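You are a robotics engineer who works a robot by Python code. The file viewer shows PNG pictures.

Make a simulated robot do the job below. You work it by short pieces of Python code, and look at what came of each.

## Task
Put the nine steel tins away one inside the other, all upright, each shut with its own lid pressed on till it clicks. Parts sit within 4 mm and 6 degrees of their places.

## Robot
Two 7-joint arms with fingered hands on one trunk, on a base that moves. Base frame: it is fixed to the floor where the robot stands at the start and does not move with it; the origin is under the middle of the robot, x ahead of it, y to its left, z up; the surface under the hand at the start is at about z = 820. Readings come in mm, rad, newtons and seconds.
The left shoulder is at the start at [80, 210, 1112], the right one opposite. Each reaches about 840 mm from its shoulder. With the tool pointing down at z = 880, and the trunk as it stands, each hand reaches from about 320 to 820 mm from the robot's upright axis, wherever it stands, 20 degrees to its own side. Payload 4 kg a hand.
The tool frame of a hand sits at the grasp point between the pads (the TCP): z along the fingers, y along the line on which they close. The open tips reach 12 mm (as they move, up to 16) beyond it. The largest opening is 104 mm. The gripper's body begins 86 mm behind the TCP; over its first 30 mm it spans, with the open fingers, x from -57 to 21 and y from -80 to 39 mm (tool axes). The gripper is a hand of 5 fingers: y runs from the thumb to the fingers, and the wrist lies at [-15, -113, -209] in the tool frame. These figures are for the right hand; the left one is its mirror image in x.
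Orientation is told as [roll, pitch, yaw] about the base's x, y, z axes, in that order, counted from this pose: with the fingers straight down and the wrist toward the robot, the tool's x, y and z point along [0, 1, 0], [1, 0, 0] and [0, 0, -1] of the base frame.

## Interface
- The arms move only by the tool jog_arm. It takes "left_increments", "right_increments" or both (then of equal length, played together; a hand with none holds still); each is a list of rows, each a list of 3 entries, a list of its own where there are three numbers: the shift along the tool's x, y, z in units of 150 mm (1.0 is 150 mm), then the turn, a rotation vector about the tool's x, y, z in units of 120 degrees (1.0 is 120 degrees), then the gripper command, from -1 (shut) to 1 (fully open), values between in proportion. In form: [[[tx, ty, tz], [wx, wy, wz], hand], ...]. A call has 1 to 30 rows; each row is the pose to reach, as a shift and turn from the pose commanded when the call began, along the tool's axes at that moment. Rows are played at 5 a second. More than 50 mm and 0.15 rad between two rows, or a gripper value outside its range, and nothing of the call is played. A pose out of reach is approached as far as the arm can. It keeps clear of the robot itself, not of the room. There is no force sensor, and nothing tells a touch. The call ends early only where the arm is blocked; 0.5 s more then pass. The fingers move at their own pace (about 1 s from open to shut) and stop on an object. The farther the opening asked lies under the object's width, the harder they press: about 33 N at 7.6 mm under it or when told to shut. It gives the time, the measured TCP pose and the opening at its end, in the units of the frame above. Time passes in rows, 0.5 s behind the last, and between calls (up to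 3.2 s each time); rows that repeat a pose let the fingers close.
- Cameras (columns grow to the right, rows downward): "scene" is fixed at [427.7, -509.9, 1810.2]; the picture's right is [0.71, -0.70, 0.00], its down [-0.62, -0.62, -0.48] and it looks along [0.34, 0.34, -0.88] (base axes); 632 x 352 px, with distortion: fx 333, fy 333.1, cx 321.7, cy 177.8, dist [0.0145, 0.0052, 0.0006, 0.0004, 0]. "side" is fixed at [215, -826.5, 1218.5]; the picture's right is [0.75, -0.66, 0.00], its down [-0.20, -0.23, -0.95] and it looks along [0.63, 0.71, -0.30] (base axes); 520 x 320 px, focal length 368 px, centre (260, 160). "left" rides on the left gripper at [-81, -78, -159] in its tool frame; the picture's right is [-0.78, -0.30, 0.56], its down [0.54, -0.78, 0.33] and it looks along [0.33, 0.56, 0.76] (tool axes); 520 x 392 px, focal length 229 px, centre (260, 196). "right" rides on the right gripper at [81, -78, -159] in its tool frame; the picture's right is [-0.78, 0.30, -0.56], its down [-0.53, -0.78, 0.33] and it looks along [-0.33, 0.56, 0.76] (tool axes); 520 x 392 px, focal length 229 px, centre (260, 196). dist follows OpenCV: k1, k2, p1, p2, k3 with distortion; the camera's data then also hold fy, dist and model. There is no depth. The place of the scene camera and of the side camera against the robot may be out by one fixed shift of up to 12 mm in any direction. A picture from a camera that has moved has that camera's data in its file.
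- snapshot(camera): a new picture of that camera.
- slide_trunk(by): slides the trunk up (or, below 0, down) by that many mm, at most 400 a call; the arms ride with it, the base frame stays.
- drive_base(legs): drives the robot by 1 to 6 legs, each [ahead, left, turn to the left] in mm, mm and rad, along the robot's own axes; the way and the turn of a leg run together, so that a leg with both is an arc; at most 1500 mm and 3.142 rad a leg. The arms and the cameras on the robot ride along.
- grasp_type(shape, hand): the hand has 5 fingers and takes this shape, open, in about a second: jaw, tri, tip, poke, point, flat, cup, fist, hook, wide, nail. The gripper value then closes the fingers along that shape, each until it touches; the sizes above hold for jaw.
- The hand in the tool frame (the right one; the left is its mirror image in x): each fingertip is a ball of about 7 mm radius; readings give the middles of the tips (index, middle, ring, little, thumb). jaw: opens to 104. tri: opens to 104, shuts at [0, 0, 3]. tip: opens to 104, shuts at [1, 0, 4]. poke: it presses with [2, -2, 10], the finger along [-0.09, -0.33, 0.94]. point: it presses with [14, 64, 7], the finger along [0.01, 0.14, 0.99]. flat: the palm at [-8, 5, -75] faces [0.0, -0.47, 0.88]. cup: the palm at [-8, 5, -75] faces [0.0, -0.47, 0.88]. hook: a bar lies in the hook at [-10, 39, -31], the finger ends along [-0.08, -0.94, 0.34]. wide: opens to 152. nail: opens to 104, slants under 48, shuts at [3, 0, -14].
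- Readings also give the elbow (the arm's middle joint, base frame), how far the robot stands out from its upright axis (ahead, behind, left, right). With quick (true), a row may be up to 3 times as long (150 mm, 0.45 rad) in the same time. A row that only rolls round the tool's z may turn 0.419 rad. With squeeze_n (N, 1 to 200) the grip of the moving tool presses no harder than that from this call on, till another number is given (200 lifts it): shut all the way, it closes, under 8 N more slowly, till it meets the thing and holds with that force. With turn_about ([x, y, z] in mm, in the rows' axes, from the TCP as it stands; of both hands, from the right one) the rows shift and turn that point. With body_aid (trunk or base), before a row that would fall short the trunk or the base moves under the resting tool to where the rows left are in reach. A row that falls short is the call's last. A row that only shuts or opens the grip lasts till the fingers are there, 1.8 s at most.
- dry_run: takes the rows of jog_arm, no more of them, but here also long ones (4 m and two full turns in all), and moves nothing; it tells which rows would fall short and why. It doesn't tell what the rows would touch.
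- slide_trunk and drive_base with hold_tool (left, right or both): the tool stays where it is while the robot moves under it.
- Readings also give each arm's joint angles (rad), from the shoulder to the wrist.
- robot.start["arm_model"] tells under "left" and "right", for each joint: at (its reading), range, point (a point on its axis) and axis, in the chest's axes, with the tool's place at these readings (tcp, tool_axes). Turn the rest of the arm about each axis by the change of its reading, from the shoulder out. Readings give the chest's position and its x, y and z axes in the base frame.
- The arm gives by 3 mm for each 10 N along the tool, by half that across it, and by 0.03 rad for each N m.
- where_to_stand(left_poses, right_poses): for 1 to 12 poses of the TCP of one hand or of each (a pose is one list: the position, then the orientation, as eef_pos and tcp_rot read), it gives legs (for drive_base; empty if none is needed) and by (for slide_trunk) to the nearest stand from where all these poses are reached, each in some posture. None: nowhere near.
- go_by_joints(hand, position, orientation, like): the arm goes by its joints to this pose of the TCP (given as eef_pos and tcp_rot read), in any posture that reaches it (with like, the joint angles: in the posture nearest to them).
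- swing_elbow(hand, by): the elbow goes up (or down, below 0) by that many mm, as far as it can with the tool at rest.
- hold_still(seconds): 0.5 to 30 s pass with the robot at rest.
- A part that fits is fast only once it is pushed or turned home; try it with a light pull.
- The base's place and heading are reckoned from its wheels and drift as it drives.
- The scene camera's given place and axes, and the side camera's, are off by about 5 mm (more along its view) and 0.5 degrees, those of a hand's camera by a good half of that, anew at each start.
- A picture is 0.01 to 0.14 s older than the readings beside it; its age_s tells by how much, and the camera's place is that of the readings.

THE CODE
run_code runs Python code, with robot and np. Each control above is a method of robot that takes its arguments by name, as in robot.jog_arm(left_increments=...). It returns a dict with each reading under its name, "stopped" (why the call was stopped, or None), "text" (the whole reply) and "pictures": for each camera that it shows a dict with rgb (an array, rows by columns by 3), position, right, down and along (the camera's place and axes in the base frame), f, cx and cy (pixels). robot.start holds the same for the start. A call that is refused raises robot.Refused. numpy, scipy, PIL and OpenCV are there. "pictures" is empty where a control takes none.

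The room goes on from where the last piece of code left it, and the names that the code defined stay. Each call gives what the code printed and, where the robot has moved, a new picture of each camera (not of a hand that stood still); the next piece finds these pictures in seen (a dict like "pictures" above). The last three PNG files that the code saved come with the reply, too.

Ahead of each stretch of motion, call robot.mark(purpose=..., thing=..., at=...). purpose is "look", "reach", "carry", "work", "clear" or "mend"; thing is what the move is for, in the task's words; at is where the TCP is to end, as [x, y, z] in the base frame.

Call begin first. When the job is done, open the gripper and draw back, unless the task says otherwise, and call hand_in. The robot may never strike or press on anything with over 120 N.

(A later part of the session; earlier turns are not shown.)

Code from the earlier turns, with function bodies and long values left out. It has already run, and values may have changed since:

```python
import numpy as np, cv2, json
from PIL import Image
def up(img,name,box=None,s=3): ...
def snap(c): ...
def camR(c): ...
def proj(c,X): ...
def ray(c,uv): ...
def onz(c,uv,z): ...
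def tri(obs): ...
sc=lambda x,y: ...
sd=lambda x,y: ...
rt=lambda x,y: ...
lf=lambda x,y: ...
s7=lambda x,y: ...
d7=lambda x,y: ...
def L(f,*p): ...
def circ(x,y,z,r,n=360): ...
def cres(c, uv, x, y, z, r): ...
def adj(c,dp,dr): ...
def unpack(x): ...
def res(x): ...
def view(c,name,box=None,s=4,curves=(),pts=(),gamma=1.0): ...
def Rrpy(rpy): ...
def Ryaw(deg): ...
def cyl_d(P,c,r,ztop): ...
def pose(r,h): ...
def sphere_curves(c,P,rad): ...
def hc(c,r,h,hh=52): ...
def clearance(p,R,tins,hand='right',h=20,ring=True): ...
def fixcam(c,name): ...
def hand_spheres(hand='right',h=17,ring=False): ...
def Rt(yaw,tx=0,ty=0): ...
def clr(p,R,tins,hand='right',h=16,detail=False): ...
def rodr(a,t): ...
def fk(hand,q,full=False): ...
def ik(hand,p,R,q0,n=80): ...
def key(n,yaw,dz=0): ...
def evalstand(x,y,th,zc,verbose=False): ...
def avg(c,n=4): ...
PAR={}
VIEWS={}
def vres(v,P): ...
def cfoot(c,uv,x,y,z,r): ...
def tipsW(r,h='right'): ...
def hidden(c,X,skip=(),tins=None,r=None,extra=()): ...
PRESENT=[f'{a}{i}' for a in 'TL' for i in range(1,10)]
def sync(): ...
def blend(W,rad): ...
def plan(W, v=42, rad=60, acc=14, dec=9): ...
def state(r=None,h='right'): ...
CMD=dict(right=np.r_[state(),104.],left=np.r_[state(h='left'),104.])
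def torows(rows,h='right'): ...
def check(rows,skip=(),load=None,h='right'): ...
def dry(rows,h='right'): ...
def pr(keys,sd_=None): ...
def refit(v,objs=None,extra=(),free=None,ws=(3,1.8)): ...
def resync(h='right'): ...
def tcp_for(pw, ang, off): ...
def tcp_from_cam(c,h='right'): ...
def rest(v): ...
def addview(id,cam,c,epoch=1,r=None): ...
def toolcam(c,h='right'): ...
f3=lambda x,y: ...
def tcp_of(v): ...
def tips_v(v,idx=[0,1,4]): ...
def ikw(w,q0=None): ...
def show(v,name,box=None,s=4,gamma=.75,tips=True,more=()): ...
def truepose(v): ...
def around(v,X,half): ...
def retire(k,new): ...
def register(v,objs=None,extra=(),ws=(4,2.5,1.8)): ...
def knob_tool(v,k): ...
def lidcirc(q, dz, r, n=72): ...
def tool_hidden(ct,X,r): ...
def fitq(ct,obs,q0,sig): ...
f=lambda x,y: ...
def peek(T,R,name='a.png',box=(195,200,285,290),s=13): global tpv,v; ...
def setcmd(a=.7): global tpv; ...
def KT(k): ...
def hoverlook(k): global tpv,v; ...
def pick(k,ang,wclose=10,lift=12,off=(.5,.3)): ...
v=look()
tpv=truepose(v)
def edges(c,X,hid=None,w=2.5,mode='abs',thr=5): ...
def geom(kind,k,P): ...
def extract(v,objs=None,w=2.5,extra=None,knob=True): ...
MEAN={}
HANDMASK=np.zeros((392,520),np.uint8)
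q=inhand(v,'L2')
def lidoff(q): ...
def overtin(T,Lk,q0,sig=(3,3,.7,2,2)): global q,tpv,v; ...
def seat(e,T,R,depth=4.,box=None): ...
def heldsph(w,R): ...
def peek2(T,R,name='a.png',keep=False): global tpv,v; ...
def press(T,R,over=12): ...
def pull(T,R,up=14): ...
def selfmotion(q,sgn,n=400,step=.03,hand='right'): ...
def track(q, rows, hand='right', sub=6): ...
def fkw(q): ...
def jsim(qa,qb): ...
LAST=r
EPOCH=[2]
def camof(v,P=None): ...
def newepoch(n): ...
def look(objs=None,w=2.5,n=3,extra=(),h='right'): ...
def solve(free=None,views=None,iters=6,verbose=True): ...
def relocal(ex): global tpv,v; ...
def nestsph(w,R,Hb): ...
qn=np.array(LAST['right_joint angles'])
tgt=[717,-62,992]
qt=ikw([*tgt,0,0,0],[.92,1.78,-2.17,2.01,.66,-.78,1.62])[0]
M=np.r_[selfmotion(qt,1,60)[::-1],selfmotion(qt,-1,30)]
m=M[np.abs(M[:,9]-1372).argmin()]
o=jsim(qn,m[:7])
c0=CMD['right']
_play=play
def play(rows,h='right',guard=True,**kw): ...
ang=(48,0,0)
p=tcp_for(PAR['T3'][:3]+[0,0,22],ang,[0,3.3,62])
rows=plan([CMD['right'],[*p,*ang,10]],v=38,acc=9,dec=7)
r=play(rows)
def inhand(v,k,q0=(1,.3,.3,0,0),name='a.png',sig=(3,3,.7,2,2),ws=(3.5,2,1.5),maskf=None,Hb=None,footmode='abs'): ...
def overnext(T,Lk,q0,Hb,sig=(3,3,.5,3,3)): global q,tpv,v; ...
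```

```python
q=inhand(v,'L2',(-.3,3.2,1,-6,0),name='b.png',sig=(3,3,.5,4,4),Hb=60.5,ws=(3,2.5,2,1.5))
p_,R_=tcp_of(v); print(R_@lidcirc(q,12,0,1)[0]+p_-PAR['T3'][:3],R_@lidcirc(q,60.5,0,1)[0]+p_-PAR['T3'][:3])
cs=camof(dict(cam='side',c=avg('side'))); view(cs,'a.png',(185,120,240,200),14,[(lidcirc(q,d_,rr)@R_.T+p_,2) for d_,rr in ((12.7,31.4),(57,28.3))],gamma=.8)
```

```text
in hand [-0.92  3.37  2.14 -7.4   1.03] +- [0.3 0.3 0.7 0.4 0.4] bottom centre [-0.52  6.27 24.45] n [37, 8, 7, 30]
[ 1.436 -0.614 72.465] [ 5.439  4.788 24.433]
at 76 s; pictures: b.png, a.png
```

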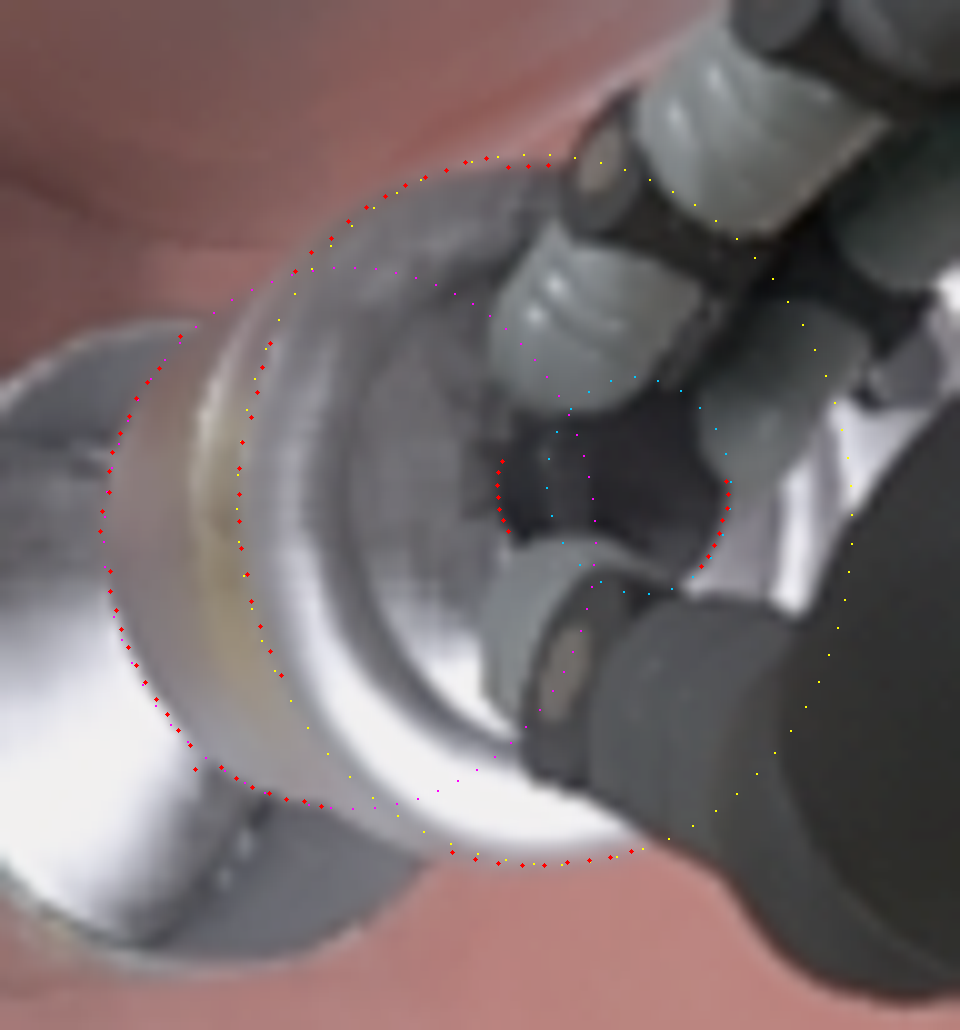

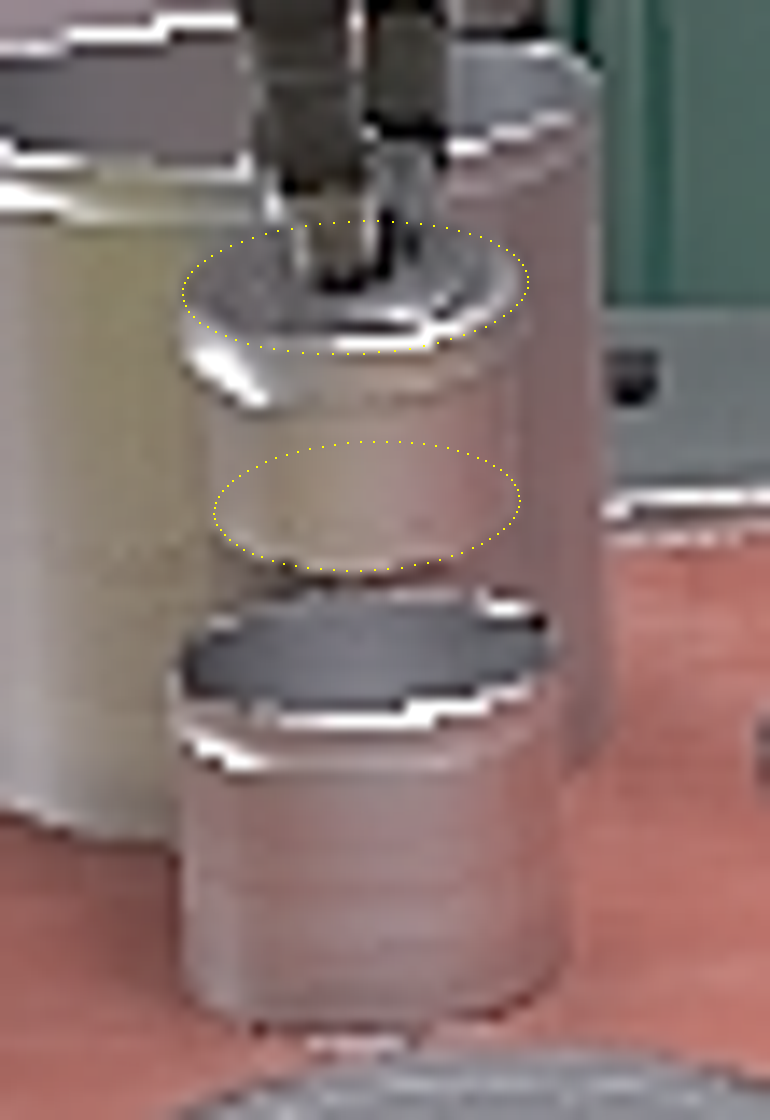

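```python
for n,t0_ in (('right25',0),('right26',-2),('right27',-3),('right28',-5),(v['id'],-7)):
    vv=VIEWS[n]; print(n,vv['r']['time_s'],end=' '); inhand(vv,'L2',(-.3,3.,1,t0_,0),name={'right26':'a.png','right27':'b.png','right28':'c.png'}.get(n,'/tmp/x.png'),sig=(3,3,.5,4,4),Hb=60.5,ws=(3,2.5,2,1.5))
```

```text
right25 66.2 in hand [-1.76  3.8   1.66 -0.35  1.06] +- [0.3 0.3 0.6 0.4 0.5] bottom centre [-1.34  3.94 24.16] n [44, 8, 7, 30]
right26 67.6 in hand [-1.4   3.88  2.73 -4.36 -1.01] +- [0.3 0.3 0.8 0.4 0.4] bottom centre [-1.8   5.6  25.16] n [41, 8, 7, 32]
right27 70.8 in hand [-1.38  4.5   2.67 -4.55 -2.67] +- [0.3 0.3 0.8 0.4 0.4] bottom centre [-2.43  6.29 25.08] n [35, 8, 7, 32]
right28 72.8 in hand [-1.84  5.39  4.89 -4.66 -2.45] +- [0.4 0.4 1.  0.4 0.4] bottom centre [-2.8   7.22 27.29] n [31, 8, 7, 32]
right29 75.8 in hand [-0.93  3.36  2.14 -7.42  1.04] +- [0.3 0.3 0.7 0.4 0.4] bottom centre [-0.52  6.27 24.44] n [37, 8, 7, 30]
at 76 s; pictures: b.png, c.png, x.png
```

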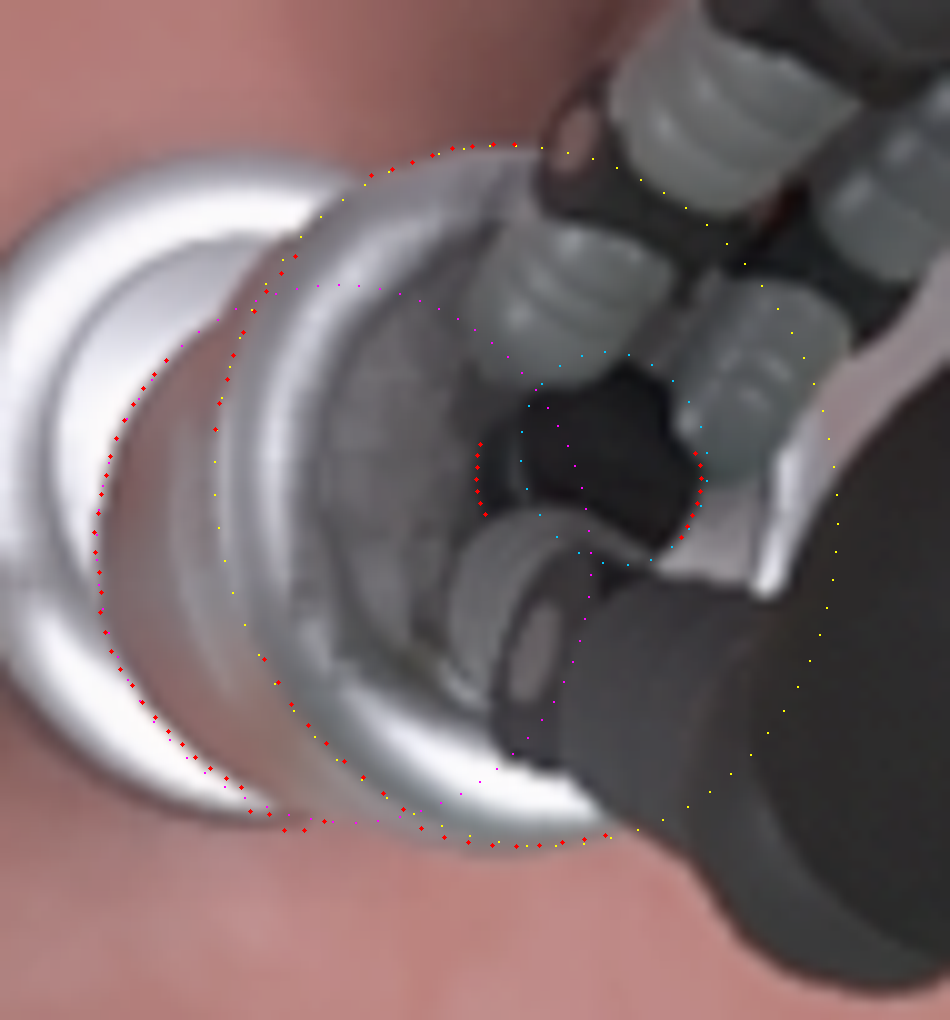

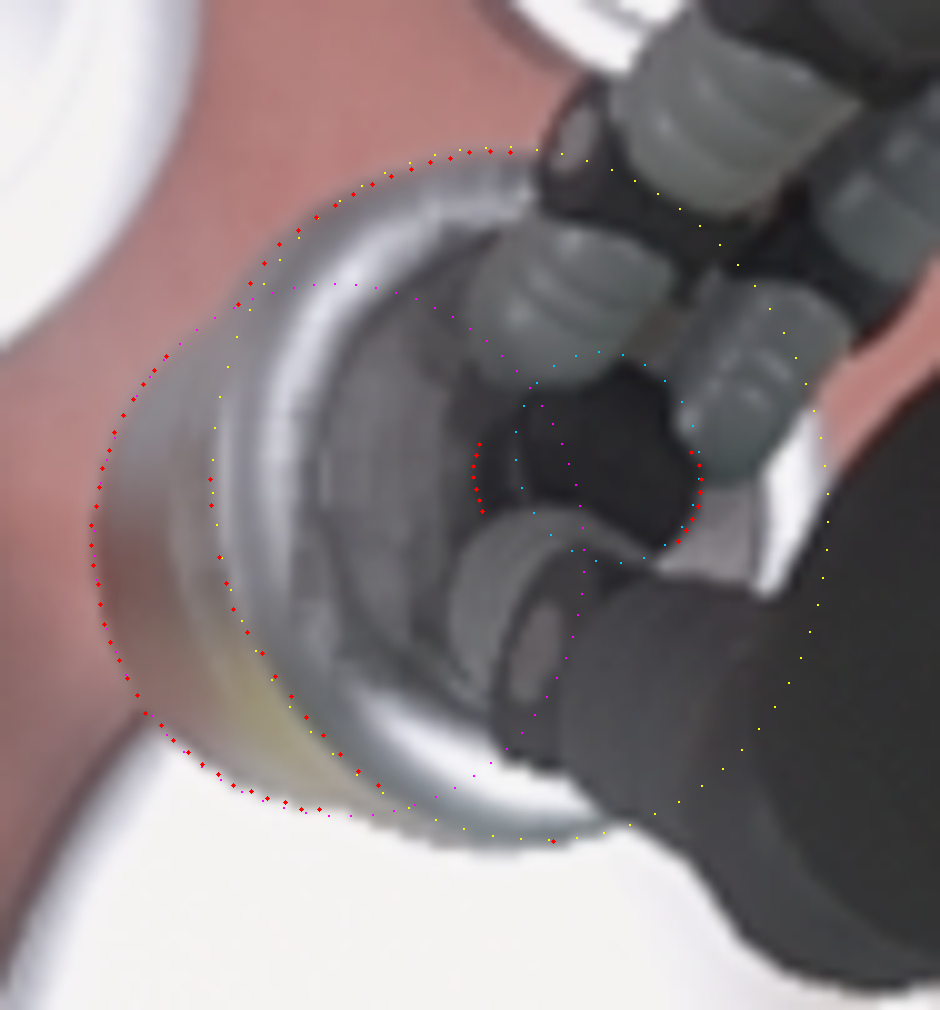

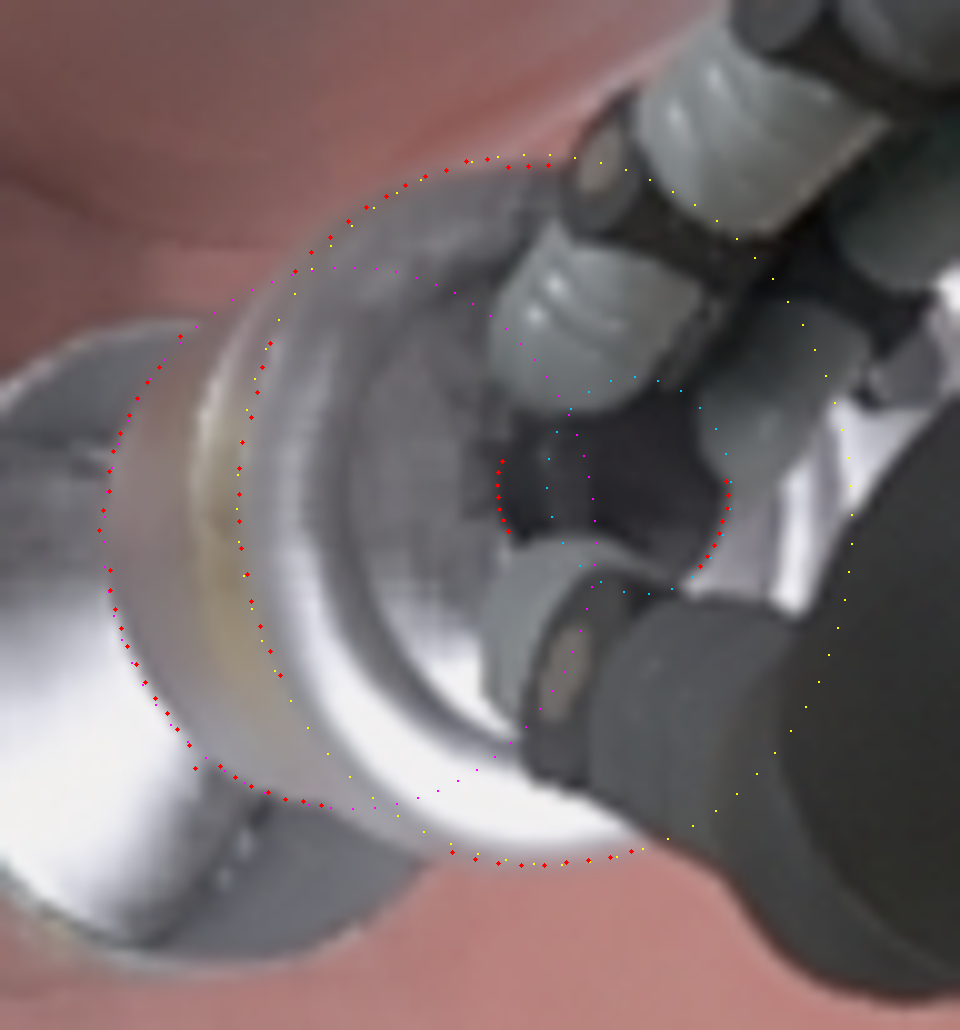

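```python
setcmd(1.); q=np.array([-.7,3.1,1.6,-7.4,1.0])
ang=(48,7,-1); Hb=60.5
def nest_tcp(T,ang,q,Hb,dz_=0):
    R=Rt(*ang); mid=lidcirc(q,12*.6+Hb*.4,0,1)[0]; foot=lidcirc(q,Hb,0,1)[0]
    return np.r_[PAR[T][:2]-(R@mid)[:2],PAR['g'][0]+2.5+dz_-(R@foot)[2]]
p=nest_tcp('T3',ang,q,Hb,-.5); print(p)
rows=plan([CMD['right'],[*p[:2],958,*ang,10],[*p,*ang,10]],v=18,rad=8,acc=9,dec=3.5); print(check(rows,skip=['T3']))
r=play(rows); print(r['right_fingertips']); rt_=peek2('T3',35)
```

```text
[719.561 -61.999 893.334]
10 rows; hand clearance (np.float64(18.3), 'T7', (10, 38, -38)) at row 4
t 78.4 cmd [719.6 -62.  893.3  48.    7.   -1.   10. ] 
  meas-cmd [ 0.44  1.7   2.67 -0.16 -0.58  0.03] w 12.5 elbow [522.7, -292.8, 1322.9] chest z 1306.4
  q [0.867, 1.595, -2.349, 1.611, -1.435, 0.262, 2.904]
[[8.6, 10.4, 3.0], [-9.7, 12.8, 3.2], [-24.4, -3.2, -65.7], [-36.8, -6.0, -71.5], [0.0, -12.3, 2.0]]
true [719.9 -59.8 895.9  47.9   6.5  -1. ] true-cmd [ 0.4  2.2  2.5 -0.1 -0.5  0. ] rim in tool [-1.9  1.3  1.2]
at 78 s; pictures: scene, right, side, a.png
```

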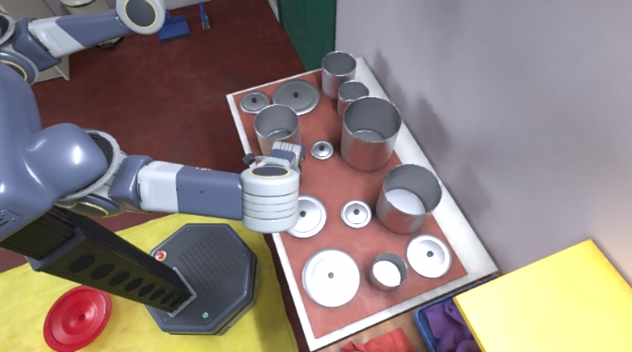

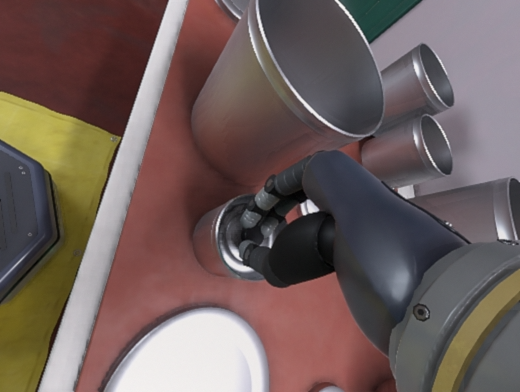

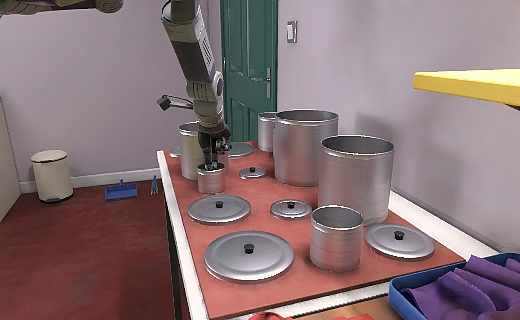

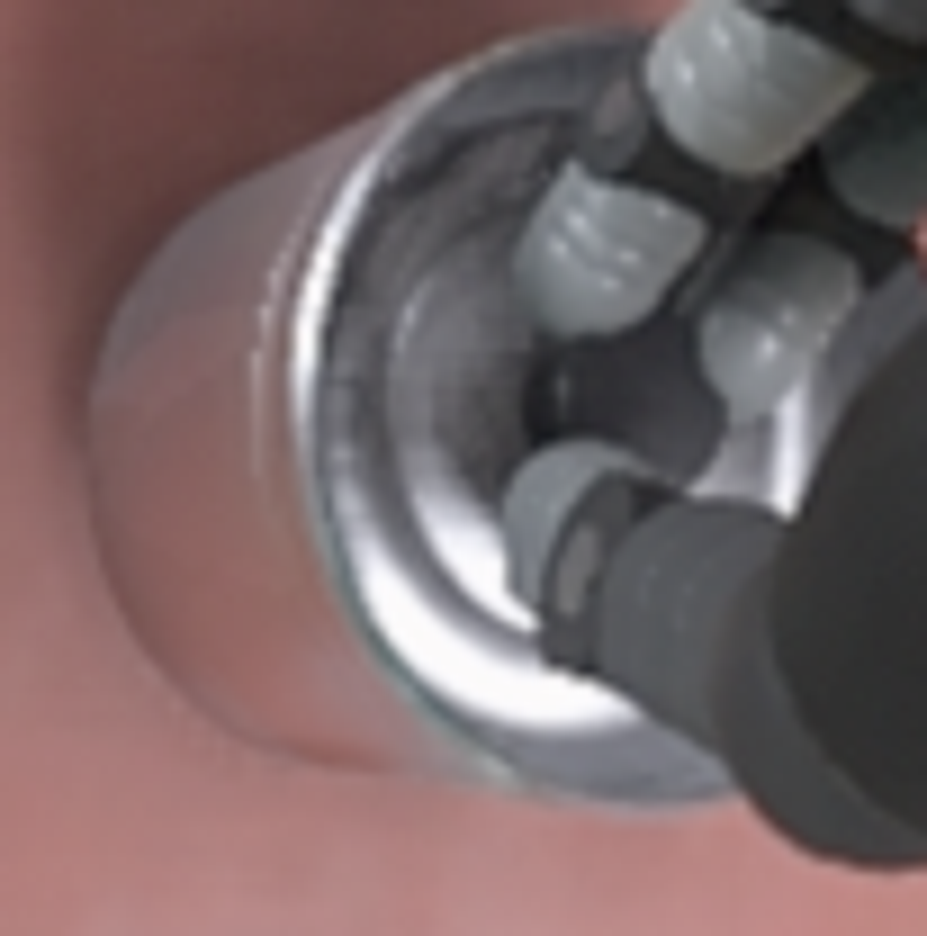

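```python
c0=CMD['right'].copy()
rows=np.array([c0+np.r_[d_,0,0,0,0] for d_ in ([0,-1,3],[-.3,-2.6,3.2],[-.3,-2.6,1.2],[-.3,-2.6,.5])])
r=play(rows); rt_=peek2('T3',35,'b.png')
robot.mark(purpose='clear',thing='second tin',at=[720,-62,945])
c0=CMD['right'].copy()
rows=np.r_[[[*c0[:6],18]]*2,plan([[*c0[:6],18],[*c0[:2],915,48,5,-1,18],[*c0[:2],945,48,0,0,18]],v=25,acc=8,dec=12,rad=10)]
rows[rows[:,2]>910,6]=26
r=play(rows)
v=look(); register(v); show(v,'a.png',(160,185,290,305),10,tips=False)
```

```text
t 79.4 cmd [719.3 -64.6 893.8  48.    7.   -1.   10. ] 
  meas-cmd [ 1.04  3.2   0.77 -0.16 -0.53  0.03] w 12.7 elbow [522.0, -294.4, 1325.8] chest z 1306.5
  q [0.88, 1.59, -2.342, 1.609, -1.424, 0.269, 2.882]
true [719.4 -62.  895.9  47.9   6.6  -1. ] true-cmd [ 0.1  2.6  2.  -0.1 -0.4  0. ] rim in tool [-0.8  3.3  1. ]
t 81.7 cmd [719.3 -64.6 945.   48.    0.    0.   26. ] 
  meas-cmd [ 0.04  0.8  -1.3  -0.16 -0.57 -0.06] w 24.4 elbow [467.5, -318.5, 1322.0] chest z 1306.3
  q [1.068, 1.595, -2.189, 1.71, -1.293, 0.328, 2.667]
at 82 s; pictures: scene, right, side, b.png, a.png
```

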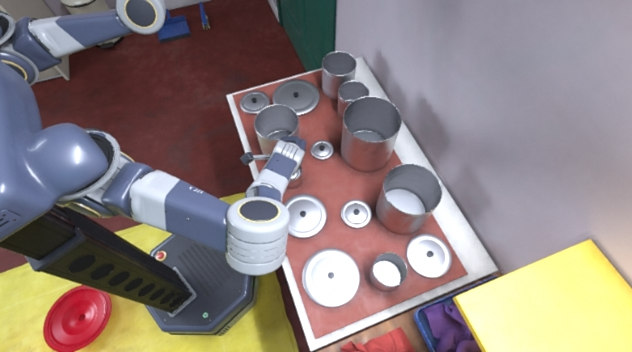

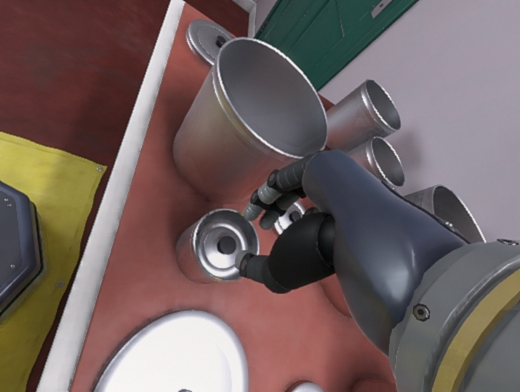

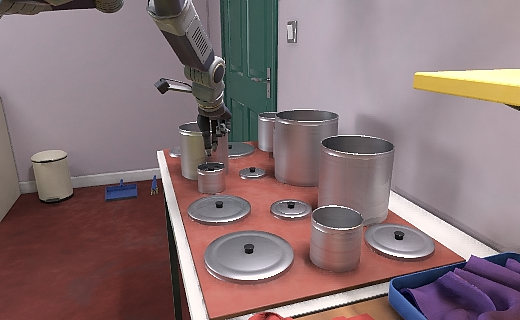

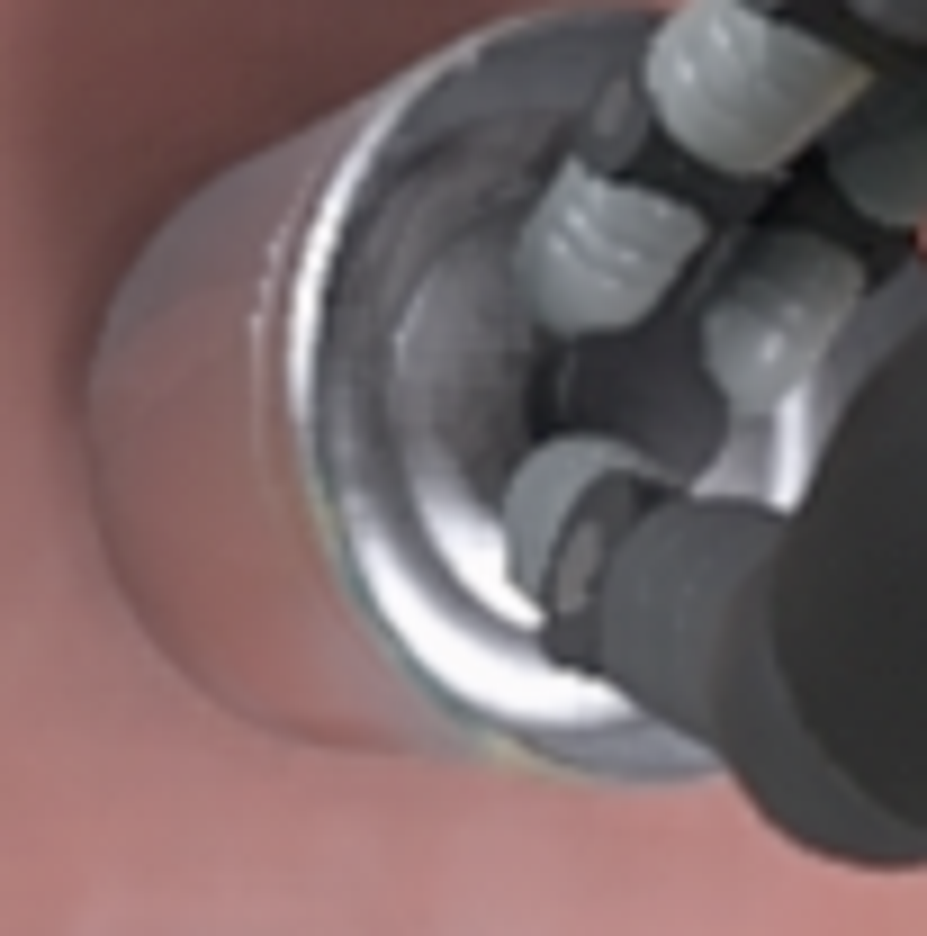

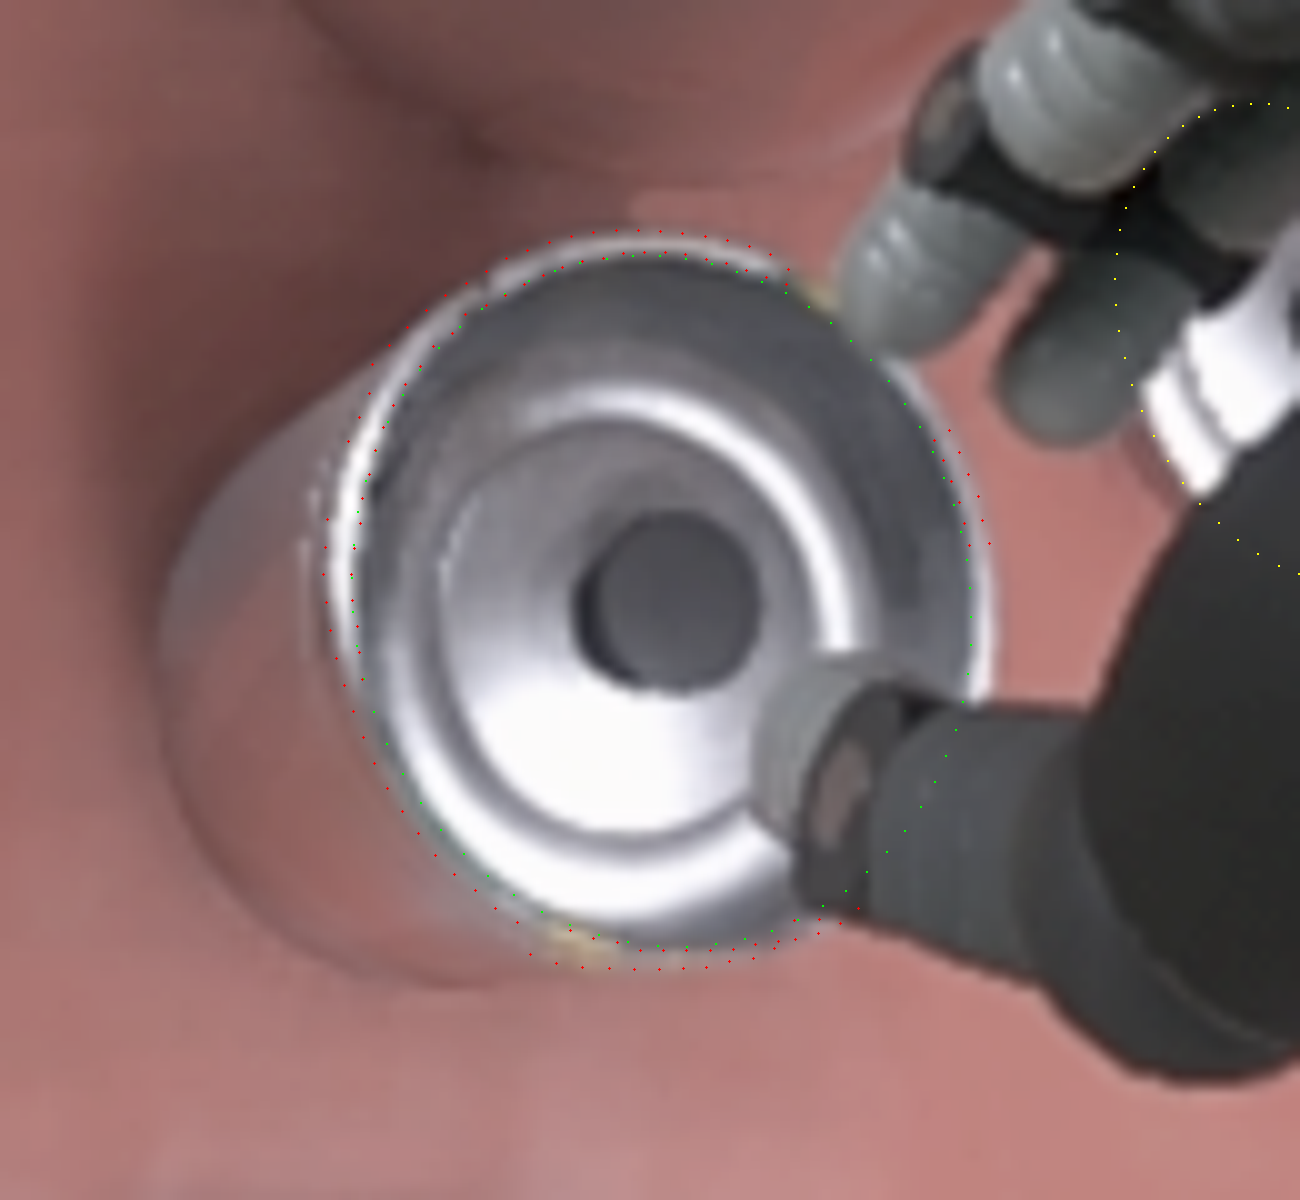

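```python
import inspect
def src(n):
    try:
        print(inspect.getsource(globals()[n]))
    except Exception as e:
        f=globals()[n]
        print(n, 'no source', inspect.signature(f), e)
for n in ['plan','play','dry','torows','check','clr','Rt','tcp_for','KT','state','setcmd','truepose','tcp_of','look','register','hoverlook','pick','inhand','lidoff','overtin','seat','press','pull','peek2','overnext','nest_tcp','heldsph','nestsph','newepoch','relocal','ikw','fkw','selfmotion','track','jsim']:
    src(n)
print(CMD); print(PRESENT)
```

```text
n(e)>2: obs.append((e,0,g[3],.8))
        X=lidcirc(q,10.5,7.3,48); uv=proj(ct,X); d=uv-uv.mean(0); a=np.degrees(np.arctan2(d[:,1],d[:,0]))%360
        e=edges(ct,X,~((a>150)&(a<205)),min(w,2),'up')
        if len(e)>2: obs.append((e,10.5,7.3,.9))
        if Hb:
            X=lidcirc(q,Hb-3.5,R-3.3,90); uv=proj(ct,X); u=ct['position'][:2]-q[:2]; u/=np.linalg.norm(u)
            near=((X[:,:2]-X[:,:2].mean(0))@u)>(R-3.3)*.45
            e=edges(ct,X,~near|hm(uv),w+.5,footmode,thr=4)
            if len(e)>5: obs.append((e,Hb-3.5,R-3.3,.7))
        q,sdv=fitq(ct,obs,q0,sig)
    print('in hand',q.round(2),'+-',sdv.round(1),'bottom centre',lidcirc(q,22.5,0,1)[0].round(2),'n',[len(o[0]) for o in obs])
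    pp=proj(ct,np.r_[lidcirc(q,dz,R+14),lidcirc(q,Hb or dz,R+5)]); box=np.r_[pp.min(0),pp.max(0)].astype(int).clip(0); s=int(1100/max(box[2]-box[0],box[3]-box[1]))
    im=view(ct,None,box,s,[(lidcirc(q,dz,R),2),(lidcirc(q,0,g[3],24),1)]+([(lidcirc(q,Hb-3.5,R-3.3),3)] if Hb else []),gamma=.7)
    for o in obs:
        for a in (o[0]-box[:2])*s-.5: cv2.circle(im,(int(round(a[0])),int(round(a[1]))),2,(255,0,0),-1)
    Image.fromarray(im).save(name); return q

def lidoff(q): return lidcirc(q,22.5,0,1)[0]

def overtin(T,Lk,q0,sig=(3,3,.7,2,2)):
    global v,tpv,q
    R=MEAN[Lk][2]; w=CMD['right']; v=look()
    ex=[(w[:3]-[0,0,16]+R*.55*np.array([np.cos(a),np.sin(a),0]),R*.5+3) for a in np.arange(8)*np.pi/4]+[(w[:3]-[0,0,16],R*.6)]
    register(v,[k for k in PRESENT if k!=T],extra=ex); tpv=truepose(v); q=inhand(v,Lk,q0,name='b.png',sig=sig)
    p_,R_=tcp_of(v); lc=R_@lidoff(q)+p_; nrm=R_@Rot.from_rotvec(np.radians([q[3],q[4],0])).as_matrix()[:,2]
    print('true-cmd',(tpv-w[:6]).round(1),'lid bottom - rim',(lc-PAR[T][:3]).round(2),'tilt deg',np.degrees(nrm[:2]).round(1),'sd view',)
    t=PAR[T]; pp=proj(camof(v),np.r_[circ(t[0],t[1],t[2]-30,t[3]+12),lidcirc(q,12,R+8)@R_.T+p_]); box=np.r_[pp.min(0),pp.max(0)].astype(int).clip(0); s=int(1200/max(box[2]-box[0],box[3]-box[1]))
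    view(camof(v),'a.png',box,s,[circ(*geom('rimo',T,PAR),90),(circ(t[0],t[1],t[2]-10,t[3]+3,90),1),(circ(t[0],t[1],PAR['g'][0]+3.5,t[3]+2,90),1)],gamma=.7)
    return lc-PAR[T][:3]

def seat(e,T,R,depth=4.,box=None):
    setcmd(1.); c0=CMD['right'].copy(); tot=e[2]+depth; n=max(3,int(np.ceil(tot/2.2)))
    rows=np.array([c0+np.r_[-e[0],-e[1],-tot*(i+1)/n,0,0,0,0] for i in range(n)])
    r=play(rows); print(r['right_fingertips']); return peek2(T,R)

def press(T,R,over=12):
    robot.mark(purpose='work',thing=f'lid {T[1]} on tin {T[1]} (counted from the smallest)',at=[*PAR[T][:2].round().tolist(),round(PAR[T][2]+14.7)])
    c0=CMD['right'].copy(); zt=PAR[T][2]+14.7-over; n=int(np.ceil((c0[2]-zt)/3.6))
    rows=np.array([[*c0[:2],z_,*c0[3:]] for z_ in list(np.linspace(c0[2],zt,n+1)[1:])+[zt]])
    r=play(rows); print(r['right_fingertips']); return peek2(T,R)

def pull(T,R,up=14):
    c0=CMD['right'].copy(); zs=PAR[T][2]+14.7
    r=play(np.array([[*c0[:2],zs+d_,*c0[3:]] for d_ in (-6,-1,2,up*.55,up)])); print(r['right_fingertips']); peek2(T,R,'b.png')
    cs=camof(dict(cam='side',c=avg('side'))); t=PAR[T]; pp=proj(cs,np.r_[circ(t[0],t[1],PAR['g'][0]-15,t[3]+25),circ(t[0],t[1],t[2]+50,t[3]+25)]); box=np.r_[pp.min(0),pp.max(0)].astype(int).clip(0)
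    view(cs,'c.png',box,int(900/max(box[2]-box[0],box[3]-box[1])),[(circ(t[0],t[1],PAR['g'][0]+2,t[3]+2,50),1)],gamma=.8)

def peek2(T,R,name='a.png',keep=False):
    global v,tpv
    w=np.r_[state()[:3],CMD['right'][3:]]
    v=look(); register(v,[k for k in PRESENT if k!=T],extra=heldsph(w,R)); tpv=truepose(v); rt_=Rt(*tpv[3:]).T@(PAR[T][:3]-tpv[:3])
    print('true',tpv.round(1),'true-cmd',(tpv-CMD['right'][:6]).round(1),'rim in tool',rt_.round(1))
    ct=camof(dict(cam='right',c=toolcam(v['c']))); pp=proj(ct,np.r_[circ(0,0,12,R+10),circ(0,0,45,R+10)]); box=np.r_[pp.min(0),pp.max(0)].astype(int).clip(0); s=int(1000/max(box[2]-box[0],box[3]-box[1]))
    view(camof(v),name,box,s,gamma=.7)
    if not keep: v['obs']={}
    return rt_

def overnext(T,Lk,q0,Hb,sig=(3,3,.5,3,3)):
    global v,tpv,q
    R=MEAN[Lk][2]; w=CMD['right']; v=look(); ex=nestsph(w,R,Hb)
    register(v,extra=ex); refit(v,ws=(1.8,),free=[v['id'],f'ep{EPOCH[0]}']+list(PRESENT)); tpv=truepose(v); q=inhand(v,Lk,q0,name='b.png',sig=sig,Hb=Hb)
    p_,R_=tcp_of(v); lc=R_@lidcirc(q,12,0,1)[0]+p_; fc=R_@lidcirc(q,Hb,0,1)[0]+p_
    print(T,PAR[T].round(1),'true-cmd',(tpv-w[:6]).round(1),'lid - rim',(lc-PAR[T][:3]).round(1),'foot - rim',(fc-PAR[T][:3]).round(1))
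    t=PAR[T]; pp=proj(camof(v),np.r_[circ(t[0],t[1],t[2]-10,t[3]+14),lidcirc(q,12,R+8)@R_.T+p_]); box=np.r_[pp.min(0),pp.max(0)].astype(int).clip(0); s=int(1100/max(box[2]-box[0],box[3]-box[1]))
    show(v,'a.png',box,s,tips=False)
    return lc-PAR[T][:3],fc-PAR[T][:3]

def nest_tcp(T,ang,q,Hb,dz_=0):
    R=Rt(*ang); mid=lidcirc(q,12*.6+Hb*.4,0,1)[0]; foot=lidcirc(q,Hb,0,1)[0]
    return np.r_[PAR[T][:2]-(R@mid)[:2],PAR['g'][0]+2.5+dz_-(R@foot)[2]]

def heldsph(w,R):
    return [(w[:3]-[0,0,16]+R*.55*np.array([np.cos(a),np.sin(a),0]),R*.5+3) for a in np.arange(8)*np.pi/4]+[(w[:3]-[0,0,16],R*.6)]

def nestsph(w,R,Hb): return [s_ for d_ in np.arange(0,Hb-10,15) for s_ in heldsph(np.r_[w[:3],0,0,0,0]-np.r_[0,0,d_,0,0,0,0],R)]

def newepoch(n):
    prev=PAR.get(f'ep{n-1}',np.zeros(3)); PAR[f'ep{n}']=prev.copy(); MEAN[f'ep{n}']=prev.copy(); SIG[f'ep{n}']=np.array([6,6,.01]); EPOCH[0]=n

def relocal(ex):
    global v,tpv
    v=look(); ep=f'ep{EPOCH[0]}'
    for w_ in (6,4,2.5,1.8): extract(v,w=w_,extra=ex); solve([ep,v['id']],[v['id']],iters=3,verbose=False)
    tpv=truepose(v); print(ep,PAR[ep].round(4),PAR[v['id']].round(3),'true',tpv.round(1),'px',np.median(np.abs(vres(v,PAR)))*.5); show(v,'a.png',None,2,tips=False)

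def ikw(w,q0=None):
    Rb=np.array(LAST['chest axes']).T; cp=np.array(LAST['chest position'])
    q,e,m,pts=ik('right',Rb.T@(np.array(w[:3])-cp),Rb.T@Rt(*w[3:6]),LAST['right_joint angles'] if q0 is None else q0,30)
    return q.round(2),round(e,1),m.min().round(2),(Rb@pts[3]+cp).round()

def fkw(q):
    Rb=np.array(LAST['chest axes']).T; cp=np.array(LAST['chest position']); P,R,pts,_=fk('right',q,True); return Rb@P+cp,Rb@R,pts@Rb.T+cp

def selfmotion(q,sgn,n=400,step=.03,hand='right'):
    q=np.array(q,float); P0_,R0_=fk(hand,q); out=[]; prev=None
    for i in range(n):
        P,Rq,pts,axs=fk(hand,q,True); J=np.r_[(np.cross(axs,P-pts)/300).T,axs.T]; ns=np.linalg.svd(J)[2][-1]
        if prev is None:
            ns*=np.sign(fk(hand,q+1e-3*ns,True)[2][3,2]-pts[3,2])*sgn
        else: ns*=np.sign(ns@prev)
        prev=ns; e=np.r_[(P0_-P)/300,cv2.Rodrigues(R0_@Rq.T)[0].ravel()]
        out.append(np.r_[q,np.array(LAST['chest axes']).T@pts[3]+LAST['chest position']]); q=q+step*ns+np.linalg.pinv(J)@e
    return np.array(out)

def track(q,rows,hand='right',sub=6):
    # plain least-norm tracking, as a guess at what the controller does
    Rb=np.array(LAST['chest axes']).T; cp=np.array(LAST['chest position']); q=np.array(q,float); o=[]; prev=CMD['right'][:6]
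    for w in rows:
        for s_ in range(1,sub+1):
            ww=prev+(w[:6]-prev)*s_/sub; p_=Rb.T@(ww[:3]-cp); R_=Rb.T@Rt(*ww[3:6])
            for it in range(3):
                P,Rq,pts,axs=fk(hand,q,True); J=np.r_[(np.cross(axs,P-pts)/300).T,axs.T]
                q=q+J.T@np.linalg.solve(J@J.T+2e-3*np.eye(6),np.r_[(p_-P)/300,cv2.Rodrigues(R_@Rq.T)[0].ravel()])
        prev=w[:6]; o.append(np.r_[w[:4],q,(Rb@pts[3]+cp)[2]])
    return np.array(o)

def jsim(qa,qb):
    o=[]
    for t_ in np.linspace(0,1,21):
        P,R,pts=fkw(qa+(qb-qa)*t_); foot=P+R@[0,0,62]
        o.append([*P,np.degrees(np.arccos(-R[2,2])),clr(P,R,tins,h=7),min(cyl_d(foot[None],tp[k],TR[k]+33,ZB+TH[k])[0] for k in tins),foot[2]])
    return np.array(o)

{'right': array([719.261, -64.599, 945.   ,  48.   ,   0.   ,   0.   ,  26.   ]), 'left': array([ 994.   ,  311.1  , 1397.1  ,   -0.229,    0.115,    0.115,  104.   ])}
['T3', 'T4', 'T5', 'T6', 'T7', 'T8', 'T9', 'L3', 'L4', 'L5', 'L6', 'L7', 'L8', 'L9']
at 82 s; pictures: none, as the robot has not moved
```

```python
from PIL import Image
for cam,nm in (('scene','a.png'),('side','b.png'),('right','c.png')):
    r_=robot.snapshot(camera=cam)
    im=r_['pictures'][cam]['rgb']
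    Image.fromarray(im).resize((im.shape[1]*2,im.shape[0]*2),Image.LANCZOS).save(nm)
print(r_['text'])
for k in PRESENT: print(k,PAR[k].round(1))
print(PAR['g'])
```

```text
taken
T3 [722.2 -60.2 894.6  34.6]
T4 [ 701.  -481.5  914.9   43. ]
T5 [1077.6    0.2  933.9   51.5]
T6 [1126.3  119.3  954.    59.8]
T7 [783.5  63.6 973.3  68.3]
T8 [ 888.7 -386.5  992.9   76.6]
T9 [ 981.1 -157.  1012.2   85.1]
L3 [874.6 -48.1  40. ]
L4 [ 782.5 -294.1   48.4]
L5 [844.9 286.9  56.9]
L6 [ 836.3 -532.5   65.3]
L7 [ 660.1 -181.4   73.8]
L8 [ 588.8 -374.5   82.1]
L9 [975.5 196.1  90.7]
[828.882  10.567  23.269   9.164   2.504   0.741]
at 82 s; pictures: a.png, b.png, c.png
```

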